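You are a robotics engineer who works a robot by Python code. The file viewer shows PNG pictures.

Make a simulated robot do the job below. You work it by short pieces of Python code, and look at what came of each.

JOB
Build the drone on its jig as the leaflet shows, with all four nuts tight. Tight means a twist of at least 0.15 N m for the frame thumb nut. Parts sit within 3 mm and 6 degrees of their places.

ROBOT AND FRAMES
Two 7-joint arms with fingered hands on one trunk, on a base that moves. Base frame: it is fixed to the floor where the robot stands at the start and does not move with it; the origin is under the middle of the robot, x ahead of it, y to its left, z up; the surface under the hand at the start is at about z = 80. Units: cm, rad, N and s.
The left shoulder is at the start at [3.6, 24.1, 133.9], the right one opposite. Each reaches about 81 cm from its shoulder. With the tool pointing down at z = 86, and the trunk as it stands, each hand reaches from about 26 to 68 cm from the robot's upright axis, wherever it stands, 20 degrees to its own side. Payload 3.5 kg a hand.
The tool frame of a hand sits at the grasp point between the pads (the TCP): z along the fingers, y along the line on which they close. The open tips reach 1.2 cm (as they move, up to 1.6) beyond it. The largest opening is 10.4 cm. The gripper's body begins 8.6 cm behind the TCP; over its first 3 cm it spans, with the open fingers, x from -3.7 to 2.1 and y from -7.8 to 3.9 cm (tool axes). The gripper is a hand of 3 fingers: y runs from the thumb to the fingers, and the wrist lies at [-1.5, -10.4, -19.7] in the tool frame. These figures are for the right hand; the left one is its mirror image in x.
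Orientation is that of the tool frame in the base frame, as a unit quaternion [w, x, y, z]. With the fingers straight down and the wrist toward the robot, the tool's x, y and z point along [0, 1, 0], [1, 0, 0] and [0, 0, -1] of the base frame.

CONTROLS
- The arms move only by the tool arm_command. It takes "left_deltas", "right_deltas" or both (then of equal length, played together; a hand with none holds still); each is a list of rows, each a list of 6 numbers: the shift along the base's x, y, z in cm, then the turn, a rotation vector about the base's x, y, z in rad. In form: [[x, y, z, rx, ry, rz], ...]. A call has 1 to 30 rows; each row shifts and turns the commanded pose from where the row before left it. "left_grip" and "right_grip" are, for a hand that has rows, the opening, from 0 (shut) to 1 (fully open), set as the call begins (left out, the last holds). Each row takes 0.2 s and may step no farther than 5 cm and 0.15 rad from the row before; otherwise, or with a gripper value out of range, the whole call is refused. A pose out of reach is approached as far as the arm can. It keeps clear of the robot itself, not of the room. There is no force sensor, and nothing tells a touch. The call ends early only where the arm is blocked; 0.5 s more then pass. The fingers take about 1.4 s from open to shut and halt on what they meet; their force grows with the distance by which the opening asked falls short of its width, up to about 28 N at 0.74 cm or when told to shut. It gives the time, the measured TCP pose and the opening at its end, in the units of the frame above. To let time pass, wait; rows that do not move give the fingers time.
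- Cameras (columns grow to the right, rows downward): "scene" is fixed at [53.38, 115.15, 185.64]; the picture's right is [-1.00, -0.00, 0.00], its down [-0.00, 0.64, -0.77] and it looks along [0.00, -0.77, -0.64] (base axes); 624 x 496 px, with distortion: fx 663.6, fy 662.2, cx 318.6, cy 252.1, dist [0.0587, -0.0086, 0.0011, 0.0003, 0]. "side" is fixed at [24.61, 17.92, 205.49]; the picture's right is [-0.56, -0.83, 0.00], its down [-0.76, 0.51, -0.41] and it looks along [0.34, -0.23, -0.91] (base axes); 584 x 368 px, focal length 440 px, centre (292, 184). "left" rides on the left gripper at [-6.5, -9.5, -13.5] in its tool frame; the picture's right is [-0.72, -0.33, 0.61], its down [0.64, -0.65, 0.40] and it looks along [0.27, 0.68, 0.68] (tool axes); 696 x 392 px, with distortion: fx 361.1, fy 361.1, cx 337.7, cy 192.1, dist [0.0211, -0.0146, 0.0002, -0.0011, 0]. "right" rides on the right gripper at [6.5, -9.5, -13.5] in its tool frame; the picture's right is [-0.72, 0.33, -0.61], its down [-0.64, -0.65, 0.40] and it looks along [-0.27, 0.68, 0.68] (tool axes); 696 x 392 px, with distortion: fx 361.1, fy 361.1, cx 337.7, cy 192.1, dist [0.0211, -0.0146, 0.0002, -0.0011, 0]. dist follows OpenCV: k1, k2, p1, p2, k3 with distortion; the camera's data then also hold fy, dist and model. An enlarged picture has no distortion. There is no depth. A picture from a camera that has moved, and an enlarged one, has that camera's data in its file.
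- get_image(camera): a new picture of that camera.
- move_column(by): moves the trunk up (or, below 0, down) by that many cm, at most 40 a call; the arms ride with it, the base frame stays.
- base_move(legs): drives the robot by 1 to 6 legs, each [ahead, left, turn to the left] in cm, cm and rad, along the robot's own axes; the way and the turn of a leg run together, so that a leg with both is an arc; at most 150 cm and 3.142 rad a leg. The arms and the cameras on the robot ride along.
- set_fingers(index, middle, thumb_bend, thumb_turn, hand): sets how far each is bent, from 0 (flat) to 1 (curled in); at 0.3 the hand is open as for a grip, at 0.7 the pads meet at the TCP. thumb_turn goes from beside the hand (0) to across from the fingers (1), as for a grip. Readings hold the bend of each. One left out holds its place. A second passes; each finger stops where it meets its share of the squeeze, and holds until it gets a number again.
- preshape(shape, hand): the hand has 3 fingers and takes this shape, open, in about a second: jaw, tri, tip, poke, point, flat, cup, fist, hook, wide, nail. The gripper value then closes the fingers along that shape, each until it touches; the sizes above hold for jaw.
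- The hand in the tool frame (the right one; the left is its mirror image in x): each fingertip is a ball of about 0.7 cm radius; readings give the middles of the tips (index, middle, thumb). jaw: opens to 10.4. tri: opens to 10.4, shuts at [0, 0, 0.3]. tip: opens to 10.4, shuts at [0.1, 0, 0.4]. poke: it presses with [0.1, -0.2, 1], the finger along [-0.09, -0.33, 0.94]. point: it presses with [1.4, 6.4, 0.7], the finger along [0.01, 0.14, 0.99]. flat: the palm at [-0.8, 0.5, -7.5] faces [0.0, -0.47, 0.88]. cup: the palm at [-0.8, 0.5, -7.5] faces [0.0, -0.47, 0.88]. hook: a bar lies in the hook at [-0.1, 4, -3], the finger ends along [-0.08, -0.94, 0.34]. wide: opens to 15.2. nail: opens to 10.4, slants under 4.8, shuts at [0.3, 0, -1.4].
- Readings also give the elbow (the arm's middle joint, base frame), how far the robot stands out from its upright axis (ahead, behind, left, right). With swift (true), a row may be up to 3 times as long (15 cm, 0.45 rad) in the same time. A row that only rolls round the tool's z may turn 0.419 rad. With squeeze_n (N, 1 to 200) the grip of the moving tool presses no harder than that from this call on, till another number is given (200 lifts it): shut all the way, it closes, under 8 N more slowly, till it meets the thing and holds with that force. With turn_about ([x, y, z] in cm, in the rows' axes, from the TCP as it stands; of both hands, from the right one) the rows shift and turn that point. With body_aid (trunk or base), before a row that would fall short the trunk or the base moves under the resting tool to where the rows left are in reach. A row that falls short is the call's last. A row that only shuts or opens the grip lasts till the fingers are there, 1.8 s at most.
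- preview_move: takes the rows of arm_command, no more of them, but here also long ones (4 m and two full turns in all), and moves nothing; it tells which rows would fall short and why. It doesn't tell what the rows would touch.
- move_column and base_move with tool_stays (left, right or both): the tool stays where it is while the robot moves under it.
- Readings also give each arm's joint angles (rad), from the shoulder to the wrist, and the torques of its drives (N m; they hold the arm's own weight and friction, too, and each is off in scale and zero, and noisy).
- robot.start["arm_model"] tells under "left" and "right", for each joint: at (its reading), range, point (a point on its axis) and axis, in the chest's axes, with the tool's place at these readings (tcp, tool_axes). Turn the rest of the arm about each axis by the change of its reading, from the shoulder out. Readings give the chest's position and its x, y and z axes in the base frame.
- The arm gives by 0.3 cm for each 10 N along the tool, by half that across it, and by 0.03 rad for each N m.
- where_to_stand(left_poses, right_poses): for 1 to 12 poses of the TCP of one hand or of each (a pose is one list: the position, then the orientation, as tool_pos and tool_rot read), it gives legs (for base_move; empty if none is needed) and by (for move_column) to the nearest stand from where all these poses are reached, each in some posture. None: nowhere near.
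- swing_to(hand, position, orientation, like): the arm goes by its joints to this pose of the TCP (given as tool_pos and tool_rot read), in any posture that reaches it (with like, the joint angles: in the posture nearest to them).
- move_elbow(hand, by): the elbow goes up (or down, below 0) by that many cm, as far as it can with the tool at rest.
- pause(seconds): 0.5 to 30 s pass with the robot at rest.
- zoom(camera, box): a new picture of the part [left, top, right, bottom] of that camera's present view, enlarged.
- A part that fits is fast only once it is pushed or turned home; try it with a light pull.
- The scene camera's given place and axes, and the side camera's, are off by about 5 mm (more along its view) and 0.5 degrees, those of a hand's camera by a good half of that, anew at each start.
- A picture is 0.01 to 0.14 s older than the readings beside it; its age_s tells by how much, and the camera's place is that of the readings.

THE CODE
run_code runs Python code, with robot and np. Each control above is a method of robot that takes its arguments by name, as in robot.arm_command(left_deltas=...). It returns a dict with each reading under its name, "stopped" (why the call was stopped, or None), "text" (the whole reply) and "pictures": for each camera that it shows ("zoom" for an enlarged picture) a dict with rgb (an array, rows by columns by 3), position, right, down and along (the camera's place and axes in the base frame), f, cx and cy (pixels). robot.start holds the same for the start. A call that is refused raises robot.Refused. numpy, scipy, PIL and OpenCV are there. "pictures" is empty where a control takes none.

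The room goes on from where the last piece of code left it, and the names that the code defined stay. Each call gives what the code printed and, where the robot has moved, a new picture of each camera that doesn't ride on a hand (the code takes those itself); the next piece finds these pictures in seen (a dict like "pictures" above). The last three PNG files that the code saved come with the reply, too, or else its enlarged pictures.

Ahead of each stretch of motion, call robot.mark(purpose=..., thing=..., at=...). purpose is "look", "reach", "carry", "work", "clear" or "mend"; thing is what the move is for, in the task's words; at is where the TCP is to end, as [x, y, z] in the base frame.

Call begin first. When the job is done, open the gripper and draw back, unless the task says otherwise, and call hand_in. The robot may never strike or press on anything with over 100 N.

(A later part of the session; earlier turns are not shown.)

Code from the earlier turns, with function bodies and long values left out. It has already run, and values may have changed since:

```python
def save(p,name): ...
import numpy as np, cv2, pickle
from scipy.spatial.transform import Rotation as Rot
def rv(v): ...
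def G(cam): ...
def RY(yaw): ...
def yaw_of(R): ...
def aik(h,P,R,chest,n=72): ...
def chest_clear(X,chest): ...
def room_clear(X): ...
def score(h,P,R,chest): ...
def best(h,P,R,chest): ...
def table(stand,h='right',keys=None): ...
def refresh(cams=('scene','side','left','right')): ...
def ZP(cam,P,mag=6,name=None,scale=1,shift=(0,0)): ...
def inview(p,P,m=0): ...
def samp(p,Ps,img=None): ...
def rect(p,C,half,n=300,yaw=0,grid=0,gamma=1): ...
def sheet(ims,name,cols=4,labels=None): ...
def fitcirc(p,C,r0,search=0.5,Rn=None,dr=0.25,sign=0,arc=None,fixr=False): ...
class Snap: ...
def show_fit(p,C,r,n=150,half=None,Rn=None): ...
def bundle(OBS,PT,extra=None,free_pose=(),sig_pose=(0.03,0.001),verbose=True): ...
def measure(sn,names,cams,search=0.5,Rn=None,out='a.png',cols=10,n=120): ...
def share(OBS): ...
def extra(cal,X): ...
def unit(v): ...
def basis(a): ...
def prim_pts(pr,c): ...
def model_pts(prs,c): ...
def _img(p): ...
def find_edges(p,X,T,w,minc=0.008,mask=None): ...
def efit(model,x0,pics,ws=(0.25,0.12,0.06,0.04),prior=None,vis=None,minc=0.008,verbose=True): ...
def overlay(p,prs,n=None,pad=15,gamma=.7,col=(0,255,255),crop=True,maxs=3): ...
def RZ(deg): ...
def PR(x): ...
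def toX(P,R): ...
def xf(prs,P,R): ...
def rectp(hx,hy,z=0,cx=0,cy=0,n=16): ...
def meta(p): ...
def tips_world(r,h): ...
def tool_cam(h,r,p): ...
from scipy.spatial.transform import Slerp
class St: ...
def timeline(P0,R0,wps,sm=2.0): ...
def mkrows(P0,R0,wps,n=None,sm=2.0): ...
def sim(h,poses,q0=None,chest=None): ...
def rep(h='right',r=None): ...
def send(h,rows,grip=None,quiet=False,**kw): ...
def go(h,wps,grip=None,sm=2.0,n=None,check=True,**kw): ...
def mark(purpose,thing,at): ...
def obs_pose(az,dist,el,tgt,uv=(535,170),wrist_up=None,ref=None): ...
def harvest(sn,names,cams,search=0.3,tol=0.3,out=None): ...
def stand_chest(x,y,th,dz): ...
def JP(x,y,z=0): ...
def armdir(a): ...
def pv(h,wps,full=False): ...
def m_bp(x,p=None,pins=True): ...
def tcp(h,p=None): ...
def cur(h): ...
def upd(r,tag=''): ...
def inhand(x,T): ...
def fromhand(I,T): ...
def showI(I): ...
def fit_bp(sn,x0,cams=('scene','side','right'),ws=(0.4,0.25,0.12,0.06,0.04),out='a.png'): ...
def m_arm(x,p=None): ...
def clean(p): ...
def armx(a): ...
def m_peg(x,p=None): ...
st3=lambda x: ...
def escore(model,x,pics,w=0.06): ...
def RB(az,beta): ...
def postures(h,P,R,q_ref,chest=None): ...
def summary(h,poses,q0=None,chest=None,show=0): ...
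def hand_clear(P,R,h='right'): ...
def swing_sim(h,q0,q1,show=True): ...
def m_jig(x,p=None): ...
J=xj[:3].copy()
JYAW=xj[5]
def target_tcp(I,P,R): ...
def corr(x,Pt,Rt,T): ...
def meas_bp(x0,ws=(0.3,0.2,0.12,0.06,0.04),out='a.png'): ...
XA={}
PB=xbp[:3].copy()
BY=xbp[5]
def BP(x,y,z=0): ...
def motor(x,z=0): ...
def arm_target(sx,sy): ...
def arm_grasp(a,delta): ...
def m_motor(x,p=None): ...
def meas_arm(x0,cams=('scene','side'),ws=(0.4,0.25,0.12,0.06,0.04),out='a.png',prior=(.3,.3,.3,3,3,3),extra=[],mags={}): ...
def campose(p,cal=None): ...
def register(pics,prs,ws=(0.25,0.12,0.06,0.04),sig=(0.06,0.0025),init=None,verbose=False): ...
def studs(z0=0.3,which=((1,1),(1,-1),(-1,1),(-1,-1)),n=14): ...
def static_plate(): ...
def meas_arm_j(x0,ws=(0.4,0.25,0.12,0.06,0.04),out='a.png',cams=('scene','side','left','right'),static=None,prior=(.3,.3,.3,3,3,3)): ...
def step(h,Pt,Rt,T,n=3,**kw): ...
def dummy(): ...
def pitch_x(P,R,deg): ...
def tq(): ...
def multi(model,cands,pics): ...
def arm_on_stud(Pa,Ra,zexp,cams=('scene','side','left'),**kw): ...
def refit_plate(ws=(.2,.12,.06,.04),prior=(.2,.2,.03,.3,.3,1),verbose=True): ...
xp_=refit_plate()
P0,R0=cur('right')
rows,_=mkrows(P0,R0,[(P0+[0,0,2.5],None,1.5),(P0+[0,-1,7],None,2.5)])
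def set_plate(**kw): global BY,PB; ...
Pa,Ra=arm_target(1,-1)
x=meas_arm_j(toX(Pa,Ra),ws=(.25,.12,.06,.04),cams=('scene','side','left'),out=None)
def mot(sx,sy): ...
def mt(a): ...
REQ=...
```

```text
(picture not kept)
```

```python
def drive(x,y,th,**kw):
    x0,y0,t0=St.r['robot x, y, heading']; dt=np.radians(th)-t0; d=rv([0,0,-(t0+dt/2)])@np.array([x-x0,y-y0,0])/(np.sinc(dt/2/np.pi))
    r=upd(robot.base_move(legs=[[float(d[0]),float(d[1]),float(dt)]],**kw)); print('base',r['robot x, y, heading'],r['stopped']); return r
Pg,Rg=arm_grasp('o1',0); mark('reach','orange arm',Pg)
r=upd(robot.move_column(by=6)); print(r['chest position'],r['chest axes'])
drive(3,2,25); rep('right'); rep('left')
Pa,Ra=arm_target(-1,-1)
P0,R0=cur('right'); wps=[(Pg+[-2,3,10],Rg),(Pg+[0,0,3.5],None,2.5)]
Pt,Rt=target_tcp(inhand(XA['o1'],(Pg,Rg)),Pa,Ra)
allw=wps+[(Pg,None),(Pg+[0,0,10],None),(Pt+[0,0,8],Rt),(Pt,None)]
summary('right',mkrows(P0,R0,allw)[1],show=3); pv('right',allw)
save(G('left'),'a.png')
```

```text
[14.55, 1.78, 119.94] [[0.9304, 0.3418, -0.1322], [-0.3448, 0.9387, 0.0], [0.1241, 0.0456, 0.9912]]
base [2.9, 1.63, 0.432] None
r t=94.7 [59.22  1.36 98.83] tilt/yaw [  0.92   0.83 130.6 ] w 4.65 q [ 1.14  0.58 -0.54  1.29  1.58 -1.91 -1.28] elb [ 47. -21. 108.] clr 22 
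l t=94.7 [ 35.93  35.54 106.46] tilt/yaw [-13.98 -28.94 -20.44] w 1.19 q [ 0.65  1.27 -0.51  2.38  1.22 -0.58  0.25] elb [ -7.  55. 112.] clr 56 
minElbZ 102 roomElb 15.6 roomWr 18.5 chest 15.1 jm [1.4 1.  0.6 0.  1.3 0.1 1.5] err 0.093 maxstep 0.66 end [ 1.42  1.09 -1.92  2.44  0.34 -1.17  1.48] [ 44. -34. 114.]
[[ 59.3   0.8  98.6   1.1   0.6  -0.5   1.3   1.6  -1.9  -1.3  46.3 -22.1 107.7   0. ]
 [ 60.8  -1.9  97.7   1.    0.7  -0.4   1.5   1.5  -1.7  -1.   44.5 -26.4 106.4   0. ]
 [ 62.4  -4.8  96.7   0.8   0.8  -0.3   1.6   1.4  -1.5  -0.7  42.2 -30.5 105.5   0. ]
 [ 63.9  -7.8  95.8   0.7   0.9  -0.2   1.7   1.3  -1.4  -0.4  39.9 -33.7 105.3   0. ]
 [ 65.5 -10.7  94.8   0.6   1.   -0.2   1.8   1.1  -1.3   0.   38.2 -35.6 105.2   0. ]
 [ 67.1 -13.6  93.8   0.5   1.   -0.2   1.9   0.8  -1.3   0.4  37.5 -35.8 104.6   0. ]
 [ 68.7 -16.6  92.8   0.5   0.9  -0.2   1.8   0.6  -1.5   0.7  37.7 -34.7 103.6   0. ]
 [ 70.6 -19.5  88.1   0.5   0.9  -0.2   1.7   0.5  -1.4   0.8  36.9 -34.4 102.4   0. ]
 [ 71.2 -20.5  87.6   0.5   0.9  -0.2   1.7   0.5  -1.3   0.8  36.9 -34.5 102.5   0. ]
 [ 65.2 -15.9  92.8   0.4   1.   -0.1   2.    0.6  -1.5   0.8  36.  -36.5 103.8   0. ]
 [ 55.4  -8.4  93.3   0.3   1.   -0.2   2.3   0.6  -1.6   0.8  34.7 -36.7 102.7   0. ]
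 [ 46.2  -1.4  92.7   1.2   1.1  -1.4   2.4   0.7  -1.3   1.2  42.3 -35.4 113.1   0.1]
 [ 45.3  -0.7  85.7   1.4   1.1  -1.9   2.4   0.3  -1.2   1.5  43.6 -34.  114.2   0. ]]
right hand would fall short: row 5 (row 5: joint 4 at its end (1 is at the shoulder); short by 4.0 cm and 0.087 rad; another posture of the arm reaches the last pose; with body_aid the robot looks for a place from which the rows are in reach)
at 95 s; pictures: scene, side, a.png
```

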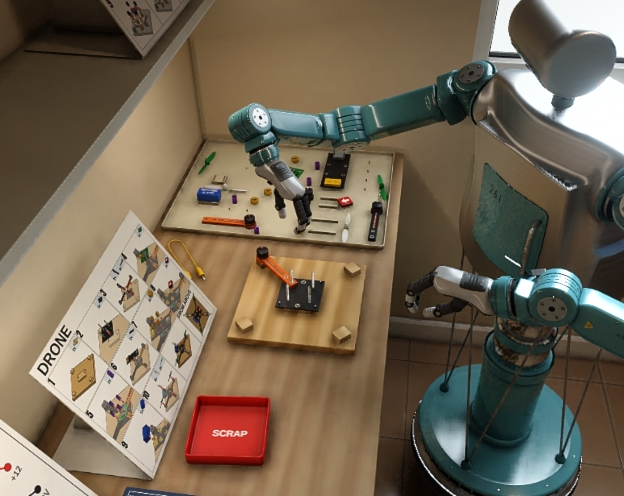

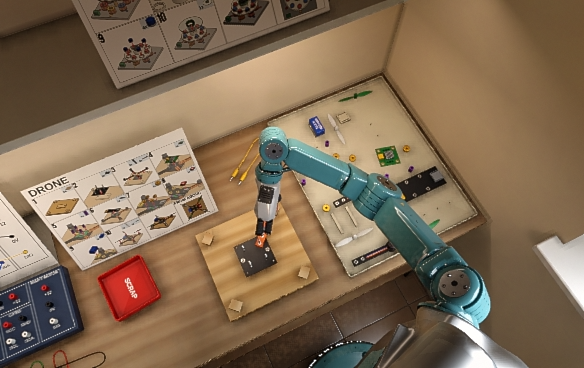

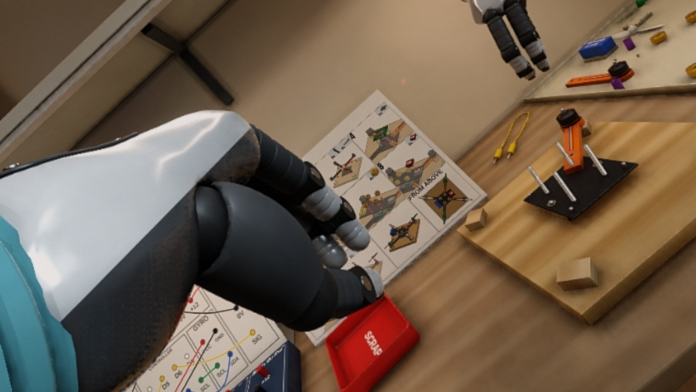

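```python
for dl in (35,45):
    Pg,Rg=arm_grasp('o1',dl); wps=[(Pg+[-2,3,10],Rg),(Pg+[0,0,3.5],None,2.5)]
    Pt,Rt=target_tcp(inhand(XA['o1'],(Pg,Rg)),Pa,Ra)
    allw=wps+[(Pg,None),(Pg+[0,0,6],None),(Pt+[8,-8,7],Rt),(Pt+[0,0,6.5],Rt),(Pt,None)]
    summary('right',mkrows(P0,R0,allw)[1]); ok=pv('right',allw)
    if ok: break
if ok:
    mark('reach','orange arm',Pg); go('right',wps,grip=0.45,check=False)
    refresh(); M=motor(XA['o1']); a=ZP('right',M+[0,0,1],3); T=tcp('right')
    xm=efit(m_motor,np.r_[M,0,0,0],[a],ws=(.3,.15,.08,.04),prior=[.3,.3,0,0,0,0]); print('hand-cam minus world',xm[:3]-M,'tcp err',T[0]-Pg); dummy()
```

```text
minElbZ 101 roomElb 14.6 roomWr 18.4 chest 21.5 jm [1.3 1.  2.  0.1 1.3 0.1 1.7] err 0.000 maxstep 0.13 end [ 0.2   0.91 -0.39  2.31  0.89 -1.17 -0.  ] [ 32. -36. 101.]
every row is in reach
r t=99.6 [ 71.21 -20.39  86.11] tilt/yaw [ 0.16  0.04 26.4 ] w 4.65 q [ 0.44  1.02 -0.22  1.49  1.02 -1.    0.02] elb [ 36. -37. 105.] clr 19 
fit [ 71.215 -20.682  81.175   0.      0.      0.   ] sd [0.01  0.005 0.    0.    0.    0.   ] ['right 47/62']
hand-cam minus world [-0.083  0.037  0.   ] tcp err [0.074 0.101 3.456]
at 100 s; pictures: scene, side, z.png
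```

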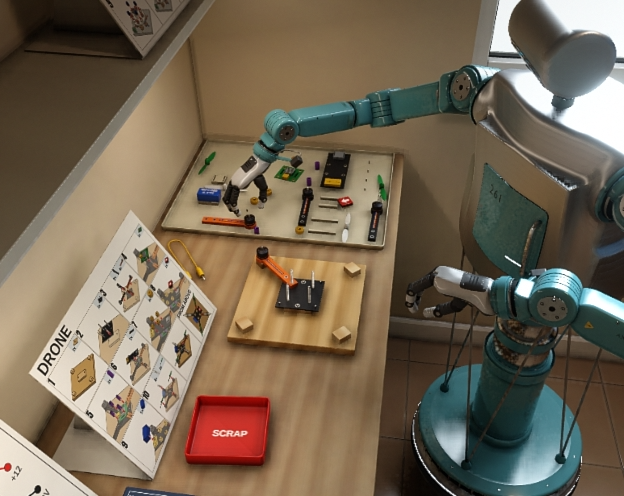

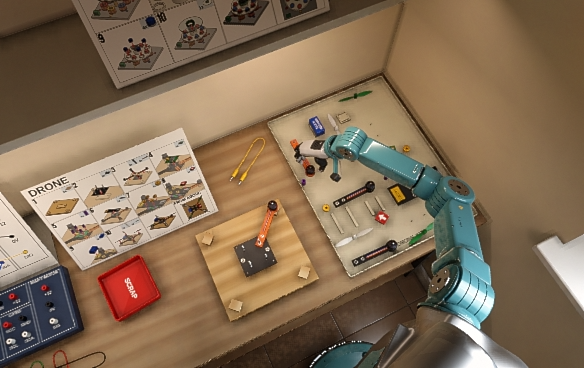

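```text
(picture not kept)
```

```python
Pg2=Pg+(xm[:3]-M)
go('right',[(Pg2,Rg,1.3)],check=False)
r=send('right',[[0]*6]*6,grip=0,squeeze_n=15); print(r['right_fingertips'])
T=tcp('right'); I=inhand(XA['o1'],T)
mark('carry','orange arm',Pt)
r=send('right',[[0,0,z,0,0,0] for z in (.2,.5,.8,.8,.5,.2)]); print(r['right_fingertips'])
T=tcp('right'); x=meas_arm(fromhand(I,T),('scene','side'),ws=(.6,.4,.25,.12,.06,.04)); print(x-fromhand(I,T)); I=inhand(x,T)
```

```text
r t=101.0 [ 70.98 -20.44  82.41] tilt/yaw [ 0.16  0.04 26.4 ] w 4.65 q [ 0.41  0.97 -0.24  1.43  1.   -0.93 -0.01] elb [ 36. -36. 104.] clr 18 
r t=103.6 [ 70.98 -20.44  82.41] tilt/yaw [ 0.19 -0.12 26.4 ] w 2.26 q [ 0.41  0.97 -0.24  1.43  1.   -0.93 -0.01] elb [ 36. -36. 104.] clr 18 
[[0.61, 1.68, 0.41], [-1.09, 1.88, 0.39], [0.04, -1.83, 0.21]]
r t=105.1 [ 71.18 -20.46  85.68] tilt/yaw [ 0.16  0.04 26.4 ] w 2.25 q [ 0.43  1.01 -0.22  1.49  1.02 -1.    0.02] elb [ 36. -37. 105.] clr 19 
[[0.61, 1.68, 0.41], [-1.09, 1.88, 0.39], [0.09, -1.66, 0.17]]
fit [ 82.768 -22.456  83.922   1.151   2.236 171.577] sd [0.008 0.012 0.013 0.405 0.095 0.109] ['scene 159/198', 'side 145/198']
[-0.122 -0.003 -0.482  1.151  2.085  0.106]
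at 105 s; pictures: scene, side, a.png
```

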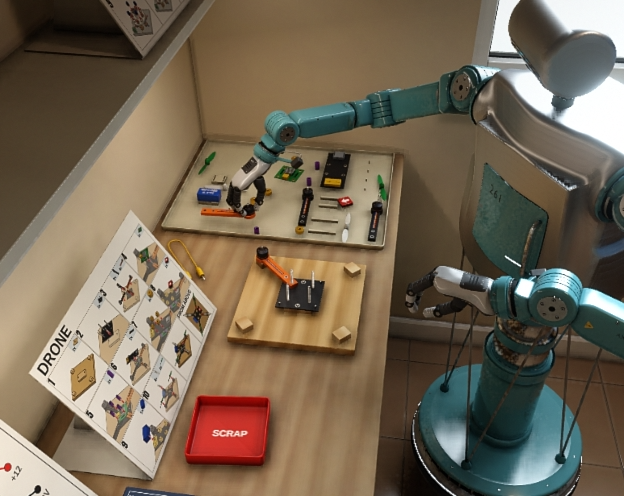

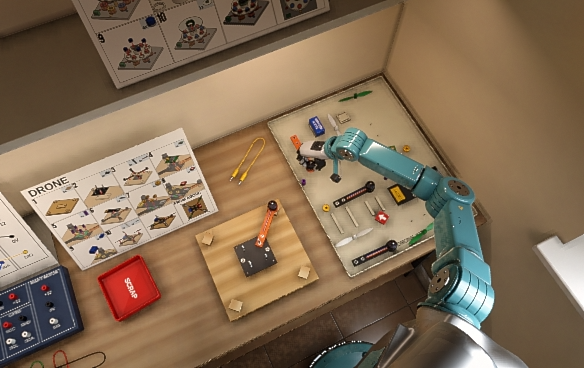

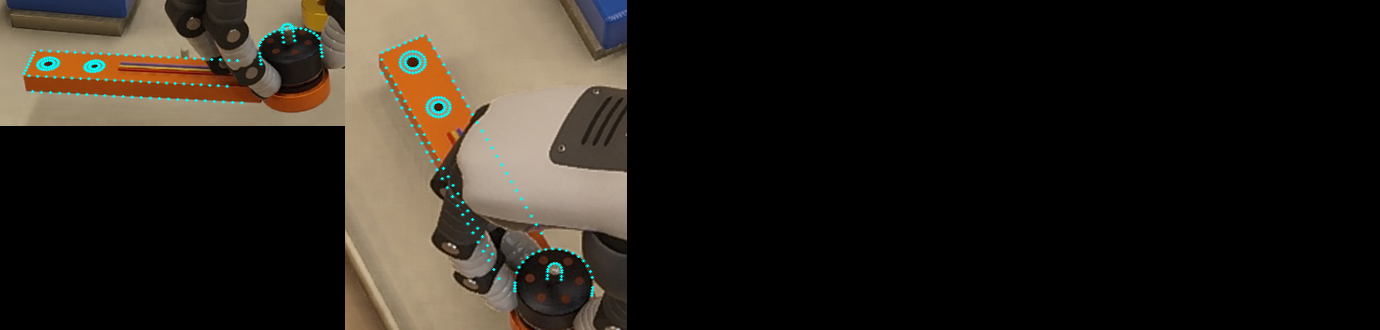

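```python
def rel_arm(x,Pa,Ra):
    P_,R_=PR(x); b=P_+R_@[0,0,-.9]-(Pa+[0,0,-.9]); r_=toX(np.zeros(3),Ra.T@R_)[3:]
    print('hole bottom off',b[:2].round(3),'height %.2f'%b[2],'roll,pitch,yaw',r_.round(2)); return b,r_
Pa,Ra=arm_target(-1,-1); Pt,Rt=target_tcp(I,Pa,Ra); P0,R0=T
wps=[(P0+[-1,0.5,6.5],None,3),(Pt+[6,-5,7.2],Rt),(Pt+[0,0,7],None,3),(Pt+[0,0,5.7],None,1.0)]
summary('right',mkrows(P0,R0,wps)[1])
go('right',wps); print(St.r['right_fingertips'])
set_plate(); Pa,Ra=arm_target(-1,-1)
T=tcp('right'); x=meas_arm_j(fromhand(I,T)); rel_arm(x,Pa,Ra); I=inhand(x,T)
```

```text
minElbZ 103 roomElb 16.1 roomWr 20.1 chest 20.3 jm [1.4 1.4 2.2 0.1 1.6 0.8 2.9] err 0.000 maxstep 0.11 end [ 0.32  1.   -0.38  2.43  0.96 -1.23  0.12] [ 35. -37. 103.]
r t=108.6 [45.01 -0.58 91.08] tilt/yaw [ 0.53 -2.41 71.11] w 2.1 q [ 0.33  0.99 -0.4   2.43  0.94 -1.24  0.13] elb [ 35. -37. 103.] clr 17 
[[0.76, 1.7, 0.36], [-1.04, 1.69, 0.44], [0.1, -1.82, 0.31]]
plate [ 0.01 -0.02  0.02 -0.08 -0.07 -0.45]
reg left [ 0.048 -0.08  -0.015  0.001 -0.001  0.001] 276 / 389
reg right [ 0.003  0.065 -0.04   0.001  0.002  0.005] 89 / 173
fit [  54.754    6.189   89.971    1.602   -0.267 -143.403] sd [0.005 0.005 0.005 0.133 0.115 0.055] ['scene 119/206', 'side 148/198', 'left 98/198', 'left 30/198', 'right 17/174']
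hole bottom off [-0.129  0.141] height 5.61 roll,pitch,yaw [-1.14  1.16  0.4 ]
at 109 s; pictures: scene, side, a.png
```

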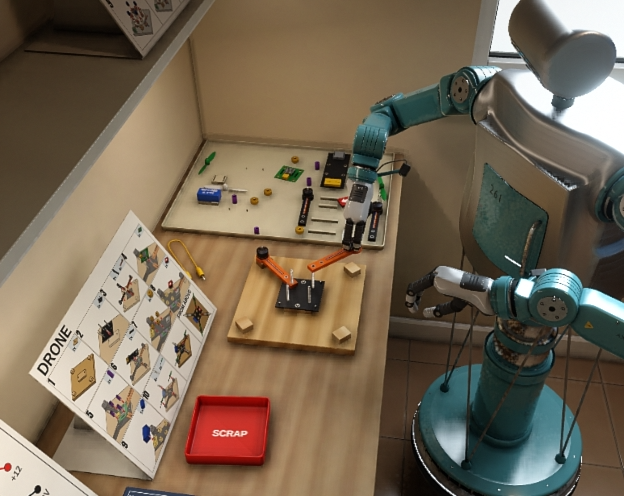

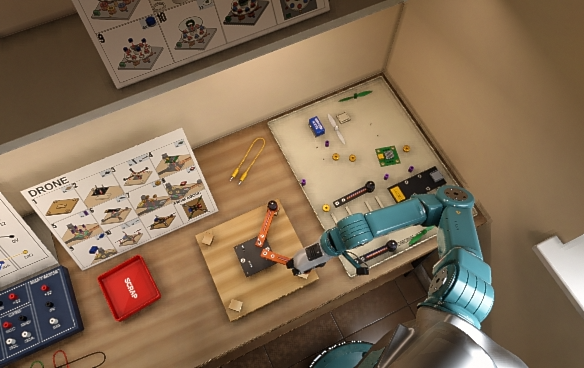

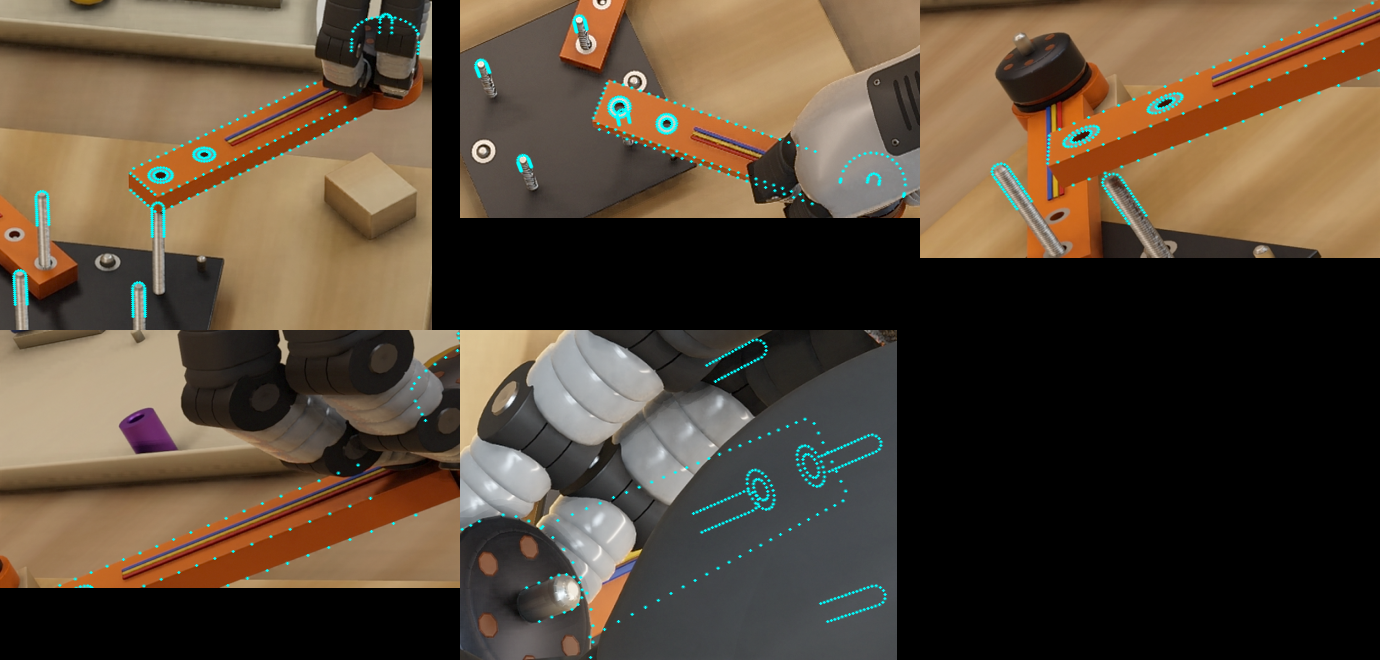

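```python
FC=('scene','side','left')
Pt,Rt=corr(x,Pa+[0,0,5.0],Ra,T); step('right',Pt,Rt,T)
x=meas_arm_j(toX(Pa+[0,0,5.0],Ra),ws=(.3,.2,.12,.06,.04),cams=FC,out=None); b,r_=rel_arm(x,Pa,Ra); dummy()
```

```text
r t=109.5 [45.23 -0.72 90.84] tilt/yaw [-0.74 -2.31 70.77] w 2.1 q [ 0.35  0.98 -0.42  2.42  0.93 -1.26  0.14] elb [ 35. -36. 103.] clr 17 
reg left [ 0.07  -0.051 -0.025  0.001 -0.001  0.001] 283 / 404
fit [  54.896    6.001   89.536    0.187   -0.165 -144.012] sd [0.005 0.006 0.006 0.166 0.14  0.11 ] ['scene 162/206', 'side 147/198', 'left 108/198', 'left 34/198']
hole bottom off [ 0.011 -0.069] height 5.17 roll,pitch,yaw [-0.05  0.24 -0.21]
at 110 s; pictures: scene, side, z.png
```

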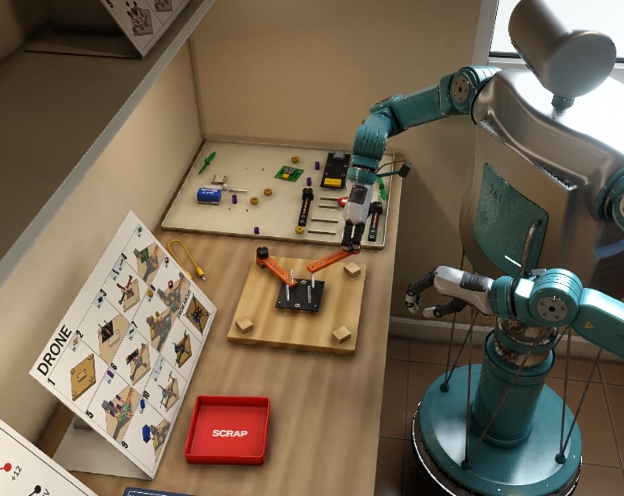

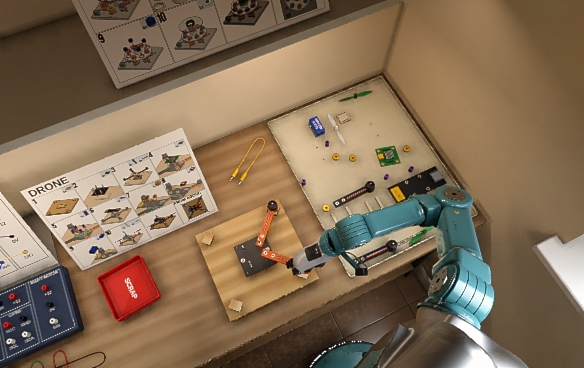

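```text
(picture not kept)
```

```python
def down(dz,lat=(0,0),n=4,rot=(0,0,0)):
    w=np.diff((1-np.cos(np.linspace(0,np.pi,n+1)))/2) if n>2 else np.array([1.] if n==1 else [.5,.5]); l=np.zeros(n); l[0]=.6 if n>1 else 1
    if n>1: l[1]=.4
    return send('right',[[float(lat[0]*a),float(lat[1]*a),float(-dz*k)]+[float(v*a) for v in rot] for a,k in zip(l,w)])
down(1.0,-b[:2]*.7)
x=arm_on_stud(Pa,Ra,4.2); b,r_=rel_arm(x,Pa,Ra)
```

```text
r t=110.6 [45.38 -0.72 89.99] tilt/yaw [-0.74 -2.31 70.77] w 2.1 q [ 0.33  0.97 -0.43  2.4   0.91 -1.24  0.12] elb [ 34. -37. 103.] clr 17 
reg left [-0.019  0.018  0.038  0.004  0.001  0.002] 282 / 394
fit [  54.999    6.03    89.077    0.657   -2.489 -143.604] sd [0.005 0.006 0.006 0.191 0.183 0.112] ['scene 152/206', 'side 126/198', 'left 107/198', 'left 35/198']
along,across,height [-0.065  0.101  4.714] roll,pitch,yaw [0.94  2.397 0.197]
hole bottom off [ 0.151 -0.033] height 4.72 roll,pitch,yaw [0.94 2.4  0.2 ]
at 111 s; pictures: scene, side, a.png
```

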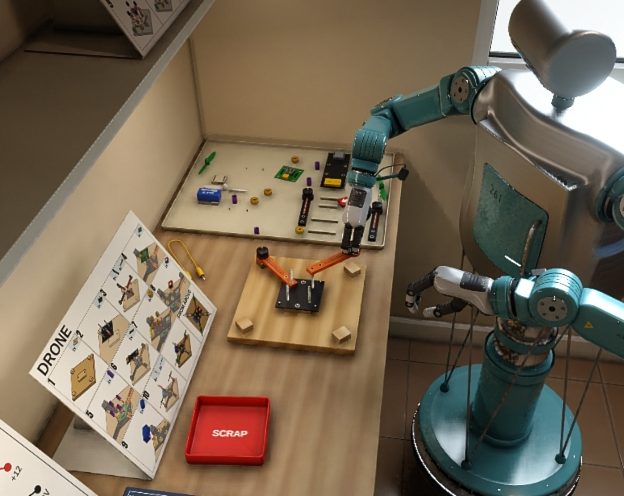

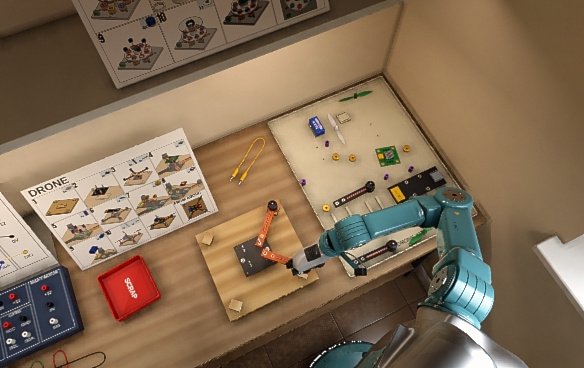

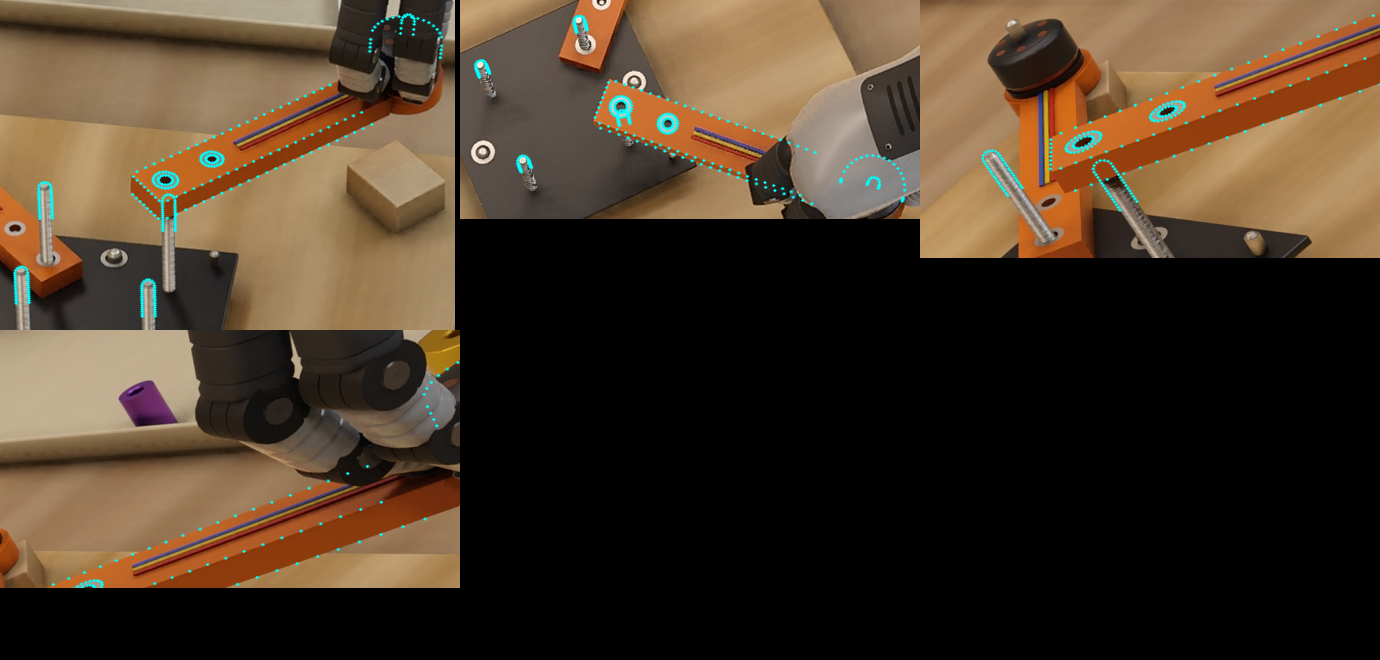

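```python
send('right',[[-.09,.02,0,0,0,0],[-.07,.01,-.05,0,0,0]])
x=arm_on_stud(Pa,Ra,4.2,out=None); b,r_=rel_arm(x,Pa,Ra); dummy()
```

```text
r t=111.2 [45.11 -0.53 89.84] tilt/yaw [-0.74 -2.31 70.77] w 2.1 q [ 0.33  0.97 -0.44  2.41  0.9  -1.24  0.13] elb [ 35. -37. 103.] clr 17 
reg left [-0.054  0.031  0.053  0.004  0.002  0.002] 281 / 407
fit [  54.816    6.073   88.604    0.49    -0.812 -144.151] sd [0.005 0.006 0.006 0.165 0.147 0.104] ['scene 156/206', 'side 135/198', 'left 106/198', 'left 34/198']
along,across,height [ 0.058 -0.042  4.241] roll,pitch,yaw [ 0.085  0.945 -0.351]
hole bottom off [-0.059  0.007] height 4.24 roll,pitch,yaw [ 0.08  0.94 -0.35]
at 111 s; pictures: scene, side, z.png
```

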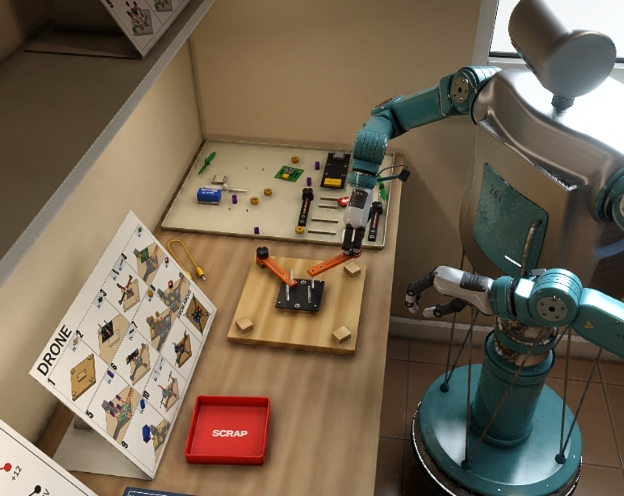

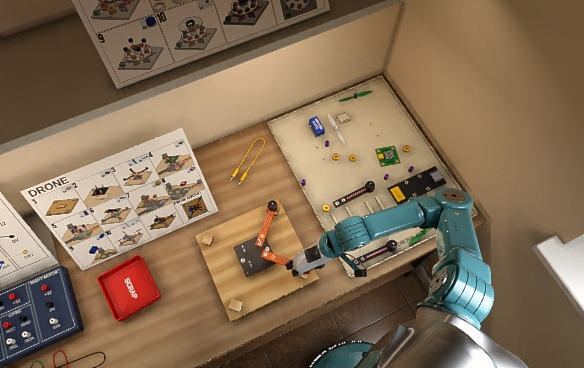

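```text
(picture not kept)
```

```python
down(3.1,n=7)
set_plate(); Pa,Ra=arm_target(-1,-1)
x=arm_on_stud(Pa,Ra,1.1,out=None); b,r_=rel_arm(x,Pa,Ra); print('motor off (jig)',motor(x)-JP(-15/2**.5,-15/2**.5)); dummy()
```

```text
r t=112.8 [44.98 -0.67 86.76] tilt/yaw [-0.74 -2.31 70.77] w 2.1 q [ 0.26  0.96 -0.47  2.36  0.83 -1.16  0.09] elb [ 33. -37. 102.] clr 16 
plate [-0.05 -0.02  0.02 -0.06 -0.12 -0.19]
reg left [ 0.019  0.076  0.056  0.002  0.001 -0.002] 274 / 399
fit [  54.774    6.022   85.518    0.205   -0.251 -144.09 ] sd [0.005 0.005 0.006 0.17  0.146 0.128] ['scene 145/206', 'side 125/198', 'left 120/198', 'left 61/198']
along,across,height [ 0.068 -0.013  1.158] roll,pitch,yaw [-0.015  0.324 -0.543]
hole bottom off [-0.059 -0.027] height 1.16 roll,pitch,yaw [-0.02  0.32 -0.54]
motor off (jig) [-0.198  0.078  2.309]
at 113 s; pictures: scene, side, z.png
```

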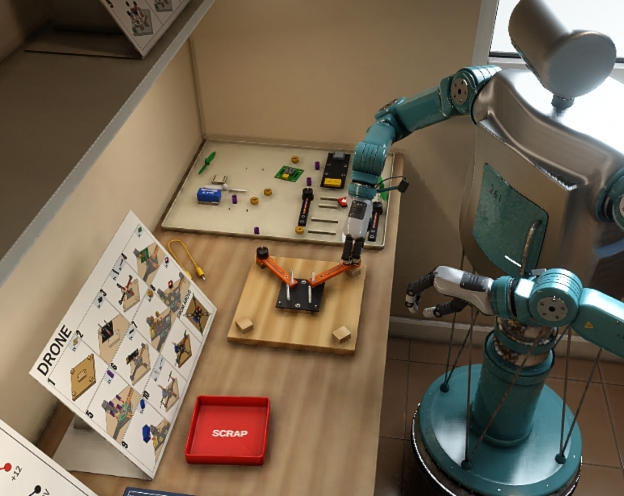

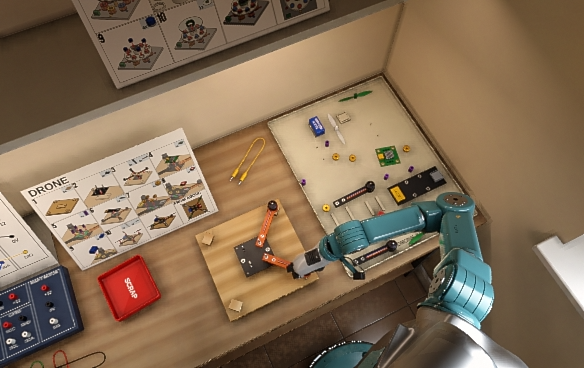

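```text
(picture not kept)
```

```python
down(1.25,(0.15,-0.06),n=5)
x=arm_on_stud(Pa,Ra,0.0,out=None); b,r_=rel_arm(x,Pa,Ra)
assert b[2]<0.15
P0,R0=cur('right'); mark('clear','orange arm',P0+[0,0,6])
rows,_=mkrows(P0,R0,[(P0+[0,0,2.5],None,1.5),(P0+[1,-2,6],None,2.5)])
send('right',[[0]*6]*3+rows,grip=0.45)
set_plate(); Pa,Ra=arm_target(-1,-1)
x=meas_arm_j(toX(Pa,Ra),ws=(.25,.12,.06,.04),cams=FC,out=None); rel_arm(x,Pa,Ra); print('motor off (jig)',motor(x)-JP(-15/2**.5,-15/2**.5)); dummy()
Pa,Ra=arm_target(1,1); P0,R0=cur('right')
for dl in (180,200,215):
    Pg,Rg=arm_grasp('k1',dl); Rm=Slerp([0,1],Rot.from_matrix([R0,Rg]))(.5).as_matrix()
    wps=[((56,-17,93),Rm),(Pg+[0,1,8],Rg),(Pg+[0,0,3.5],None,2.5)]
    Pt,Rt=target_tcp(inhand(XA['k1'],(Pg,Rg)),Pa,Ra)
    allw=wps+[(Pg,None),(Pg+[0,0,6],None),(Pg+[3,3,11],None),(Pt+[0,-4,8],Rt),(Pt+[0,0,6.5],Rt),(Pt,None)]
    print(yaw_of(Rm),yaw_of(Rg),yaw_of(Rt)); summary('right',mkrows(P0,R0,allw)[1]); ok=pv('right',allw)
```

```text
r t=114.2 [45.36 -0.57 85.64] tilt/yaw [-0.78 -2.54 70.66] w 1.96 q [ 0.24  0.95 -0.48  2.33  0.81 -1.13  0.07] elb [ 33. -37. 102.] clr 16 
reg left [ 0.07  -0.021 -0.012  0.002  0.001  0.001] 279 / 403
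fit [  54.884    6.13    84.408    0.292   -0.117 -142.456] sd [0.006 0.008 0.007 0.133 0.129 0.101] ['scene 153/206', 'side 99/198', 'left 65/198', 'left 41/198']
along,across,height [-0.085 -0.035  0.049] roll,pitch,yaw [-0.165  0.268  1.091]
hole bottom off [0.049 0.083] height 0.05 roll,pitch,yaw [-0.17  0.27  1.09]
r t=117.4 [46.15 -2.79 91.49] tilt/yaw [-0.82 -2.07 70.77] w 4.67 q [ 0.3   1.06 -0.34  2.41  1.02 -1.22  0.1 ] elb [ 35. -38. 105.] clr 19 
plate [ 0.03  0.04  0.02 -0.08 -0.13 -0.32]
reg left [ 0.051 -0.037  0.036  0.002 -0.001  0.001] 281 / 411
fit [  54.894    6.191   84.392    0.118   -0.027 -142.698] sd [0.005 0.005 0.006 0.135 0.126 0.068] ['scene 152/206', 'side 187/198', 'left 115/198', 'left 63/198']
hole bottom off [-0.012  0.068] height 0.03 roll,pitch,yaw [-0.08  0.09  0.97]
motor off (jig) [0.09  0.021 1.23 ]
-12.82389400425369 -96.57765435611617 36.32858224415923
minElbZ 102 roomElb 15.7 roomWr 18.6 chest 21.5 jm [1.2 0.8 1.  0.  1.8 0.  0.5] err 0.000 maxstep 0.42 end [ 1.43  0.4  -1.58  1.09  0.98 -0.81  0.71] [ 48. -14. 112.]
every row is in reach
-2.824164804340638 -76.5776543561162 56.3285822441592
minElbZ 103 roomElb 14.9 roomWr 18.8 chest 21.6 jm [1.1 0.7 1.6 0.1 1.8 0.  0.9] err 0.000 maxstep 0.27 end [ 1.19  0.34 -1.01  0.97  1.01 -0.93 -0.08] [ 46. -13. 107.]
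every row is in reach
4.675685791566076 -61.577654356116156 71.32858224415925
minElbZ 102 roomElb 13.9 roomWr 18.8 chest 21.6 jm [1.  0.6 1.8 0.1 1.7 0.1 1.2] err 0.000 maxstep 0.29 end [ 1.18  0.25 -0.79  0.77  1.12 -1.03 -0.59] [ 46. -11. 107.]
every row is in reach
at 117 s; pictures: scene, side, z.png
```

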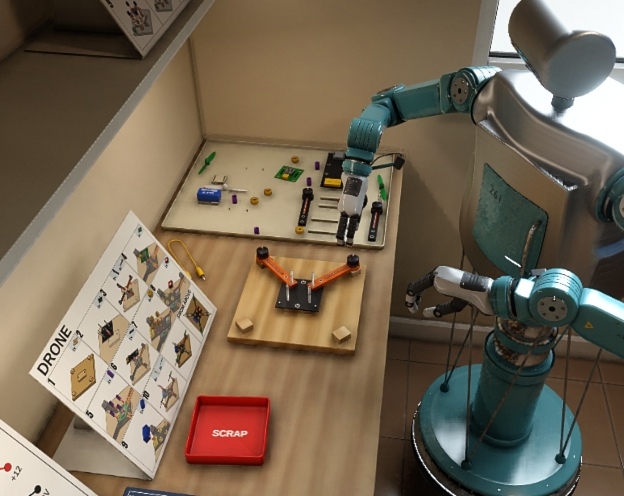

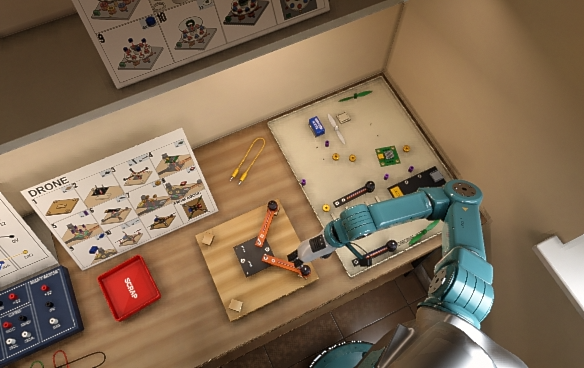

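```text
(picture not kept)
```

```python
def pick_arm(a,dl,wps_pre,name):
    Pg,Rg=arm_grasp(a,dl); mark('reach',name,Pg)
    go('right',wps_pre+[(Pg+[0,0,3.5],Rg,2.5)],grip=0.45)
    refresh(); M=motor(XA[a]); p=ZP('right',M+[0,0,1],3); T=tcp('right')
    xm=efit(m_motor,np.r_[M,0,0,0],[p],ws=(.3,.15,.08,.04),prior=[.3,.3,0,0,0,0]); print('hand-cam minus world',xm[:3]-M,'tcp err',T[0]-Pg)
    assert np.linalg.norm(xm[:3]-M)<0.3
    go('right',[(Pg+(xm[:3]-M),Rg,1.3)],check=False)
    r=send('right',[[0]*6]*6,grip=0,squeeze_n=15); print(r['right_fingertips'])
    T=tcp('right'); I=inhand(XA[a],T); return I
def lift_check(I,name,at):
    mark('carry',name,at)
    r=send('right',[[0,0,z,0,0,0] for z in (.2,.5,.8,.8,.5,.2)]); print(r['right_fingertips'])
    T=tcp('right'); x=meas_arm(fromhand(I,T),('scene','side'),ws=(.6,.4,.25,.12,.06,.04)); print(x-fromhand(I,T)); return inhand(x,T),T
dl=205; Pg,Rg=arm_grasp('k1',dl); Rm=Slerp([0,1],Rot.from_matrix([R0,Rg]))(.5).as_matrix()
Pt,Rt=target_tcp(inhand(XA['k1'],(Pg,Rg)),Pa,Ra)
I=pick_arm('k1',dl,[((58,-17,92),Rm),(Pg+[0,1,7],Rg)],'black arm')
I,T=lift_check(I,'black arm',Pt)
```

```text
r t=122.4 [ 56.79 -32.56  85.98] tilt/yaw [ -0.28   0.3  -71.7 ] w 4.67 q [-0.02  1.11 -0.01  1.99  0.5  -1.9   1.95] elb [ 31. -41. 106.] clr 15 
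fit [ 56.583 -32.796  81.162   0.      0.      0.   ] sd [0.006 0.007 0.    0.    0.    0.   ] ['right 41/62']
hand-cam minus world [0.046 0.001 0.   ] tcp err [ 0.289 -0.111  3.498]
r t=123.7 [ 56.67 -32.22  82.41] tilt/yaw [  0.24  -0.08 -71.7 ] w 4.67 q [-0.02  1.06 -0.07  1.94  0.43 -1.82  1.96] elb [ 30. -41. 105.] clr 16 
r t=125.9 [ 56.68 -32.23  82.44] tilt/yaw [  0.24  -0.08 -71.7 ] w 2.12 q [-0.02  1.06 -0.07  1.94  0.43 -1.82  1.96] elb [ 31. -41. 104.] clr 16 
[[0.6, 1.72, 0.39], [-1.24, 1.86, 0.38], [0.04, -1.77, 0.21]]
r t=127.4 [ 56.82 -32.35  85.51] tilt/yaw [  0.24  -0.08 -71.7 ] w 2.2 q [-0.02  1.1  -0.02  1.99  0.49 -1.88  1.96] elb [ 31. -41. 106.] clr 15 
[[0.6, 1.72, 0.39], [-1.17, 1.86, 0.35], [0.04, -1.77, 0.21]]
fit [ 57.943 -21.148  84.152  -0.015   1.307 -96.755] sd [0.007 0.011 0.014 0.126 0.388 0.082] ['scene 163/206', 'side 126/206']
[-0.049  0.104  0.03   0.041  1.293 -0.259]
at 127 s; pictures: scene, side, a.png
```

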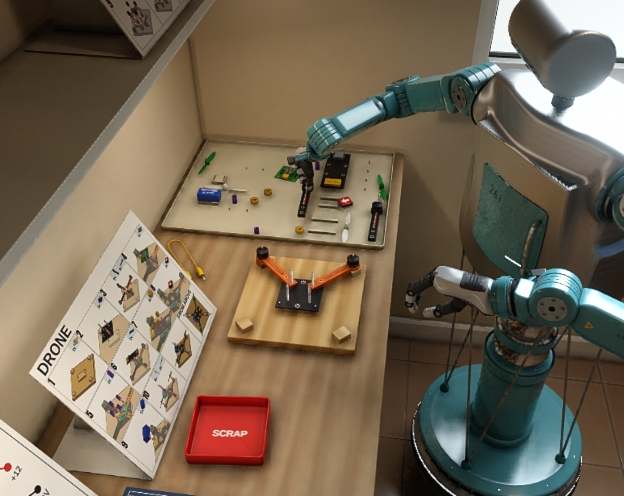

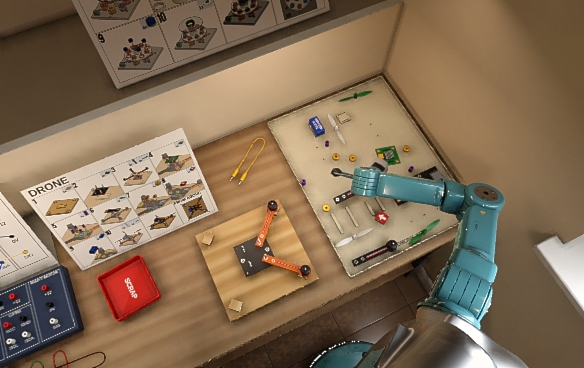

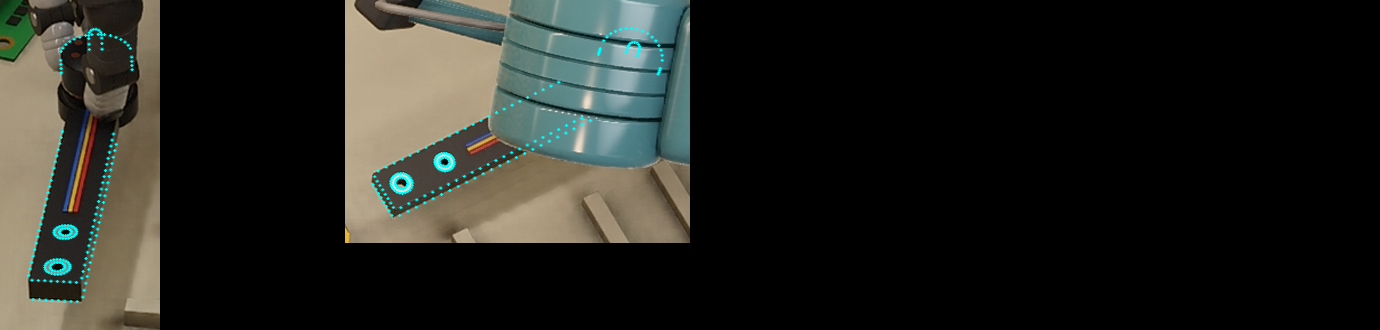

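```python
Pt,Rt=target_tcp(I,Pa,Ra); P0,R0=T; Rm=Slerp([0,1],Rot.from_matrix([R0,Rt]))(.5).as_matrix()
wps=[(P0+[1.5,2,7],None,3),((67,-9,93.5),Rm),(Pt+[0,-2,7.5],Rt),(Pt+[0,0,6.8],None,2),(Pt+[0,0,5.7],None,1.0)]
summary('right',mkrows(P0,R0,wps)[1])
go('right',wps); print(St.r['right_fingertips'])
T=tcp('right'); x=meas_arm_j(fromhand(I,T),cams=FC,ws=(.6,.4,.25,.12,.06,.04)); rel_arm(x,Pa,Ra); I=inhand(x,T)
```

```text
minElbZ 105 roomElb 15.4 roomWr 19.9 chest 25.2 jm [1.1 0.7 1.7 0.5 1.8 0.  1. ] err 0.000 maxstep 0.17 end [ 1.22  0.33 -0.83  1.01  1.03 -1.12 -0.21] [ 47. -13. 108.]
r t=132.8 [69.33 17.23 91.51] tilt/yaw [ 1.09  1.02 61.29] w 2.21 q [ 1.22  0.32 -0.81  1.01  1.01 -1.12 -0.21] elb [ 47. -13. 108.] clr 22 
[[0.61, 1.75, 0.24], [-1.17, 1.86, 0.35], [0.04, -1.77, 0.21]]
reg left [-0.007 -0.028 -0.001  0.001  0.    -0.001] 275 / 384
fit [60.38  10.142 89.868  1.501 -0.072 36.453] sd [0.006 0.006 0.006 0.192 0.131 0.08 ] ['scene 139/198', 'side 170/206', 'left 109/206', 'left 96/206']
hole bottom off [0.005 0.019] height 5.50 roll,pitch,yaw [ 1.17 -0.95  0.12]
at 133 s; pictures: scene, side, a.png
```

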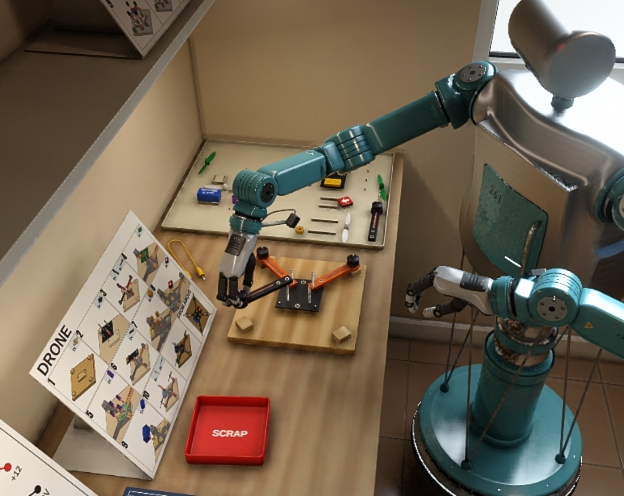

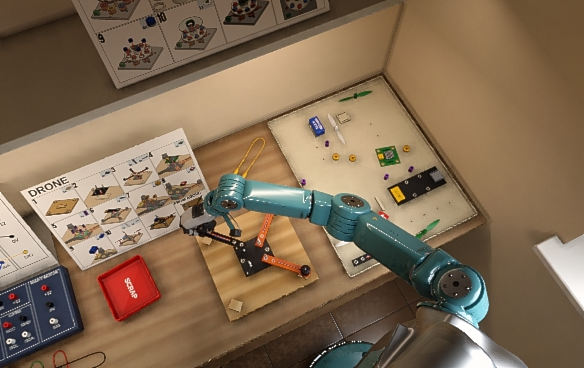

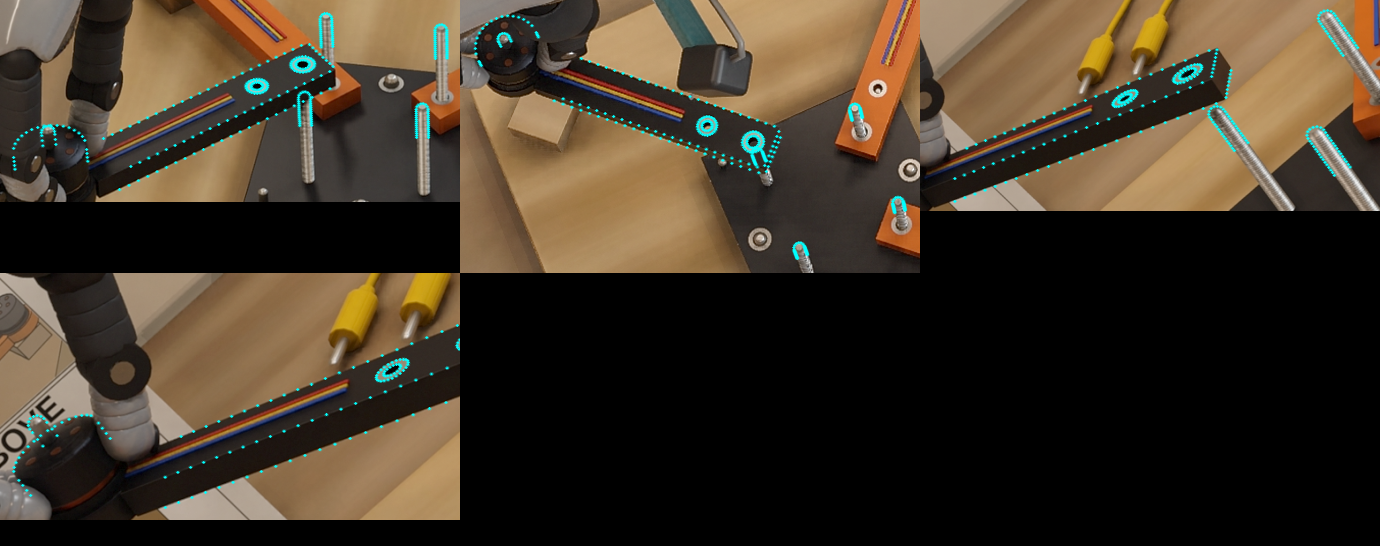

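```python
down(1.3,n=5)
x=arm_on_stud(Pa,Ra,4.2,out=None); b,r_=rel_arm(x,Pa,Ra); dummy()
if b[2]<4.45:
    down(b[2]-1.1,n=7)
    set_plate(); Pa,Ra=arm_target(1,1)
    x=arm_on_stud(Pa,Ra,1.1,out=None); b,r_=rel_arm(x,Pa,Ra); print('motor off (jig)',motor(x)-JP(15/2**.5,15/2**.5))
```

```text
r t=134.1 [69.12 17.36 90.25] tilt/yaw [ 1.09  1.02 61.29] w 2.25 q [ 1.2   0.31 -0.82  1.    1.   -1.1  -0.22] elb [ 46. -13. 107.] clr 21 
reg left [-0.123  0.048  0.098  0.003  0.002  0.001] 278 / 403
fit [60.317 10.078 88.711  1.039  0.256 37.07 ] sd [0.007 0.007 0.007 0.177 0.126 0.092] ['scene 151/198', 'side 83/206', 'left 82/206', 'left 84/206']
along,across,height [-0.088 -0.021  4.345] roll,pitch,yaw [ 0.988 -0.409  0.741]
hole bottom off [-0.062 -0.053] height 4.35 roll,pitch,yaw [ 0.99 -0.41  0.74]
r t=135.7 [69.37 17.28 86.76] tilt/yaw [ 1.09  1.02 61.15] w 2.25 q [ 1.16  0.29 -0.82  0.92  1.   -1.02 -0.27] elb [ 46. -12. 106.] clr 20 
plate [-0.04 -0.01  0.02  0.01 -0.11 -0.08]
reg left [-0.045 -0.07   0.046  0.     0.001  0.   ] 285 / 418
fit [60.386 10.09  85.362  1.16   0.714 36.828] sd [0.006 0.006 0.006 0.178 0.124 0.079] ['scene 149/198', 'side 154/206', 'left 119/206', 'left 89/206']
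along,across,height [ 0.06  -0.063  1.003] roll,pitch,yaw [ 1.357 -0.118  0.262]
hole bottom off [0.075 0.004] height 1.00 roll,pitch,yaw [ 1.36 -0.12  0.26]
motor off (jig) [ 0.023 -0.003  2.244]
at 136 s; pictures: scene, side, z.png
```

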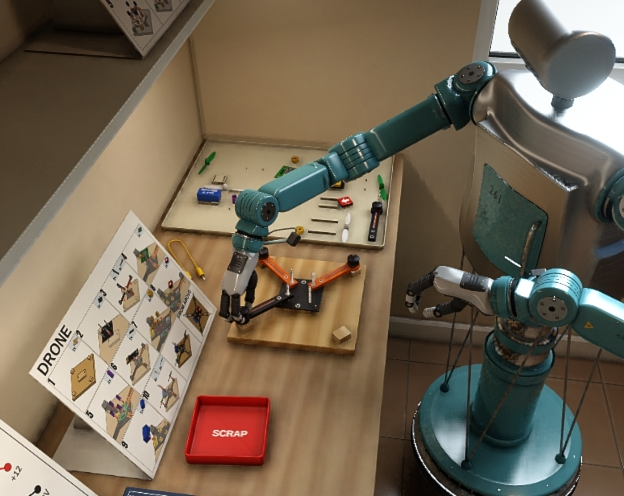

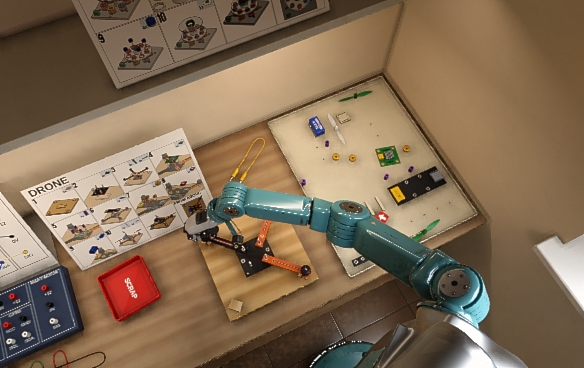

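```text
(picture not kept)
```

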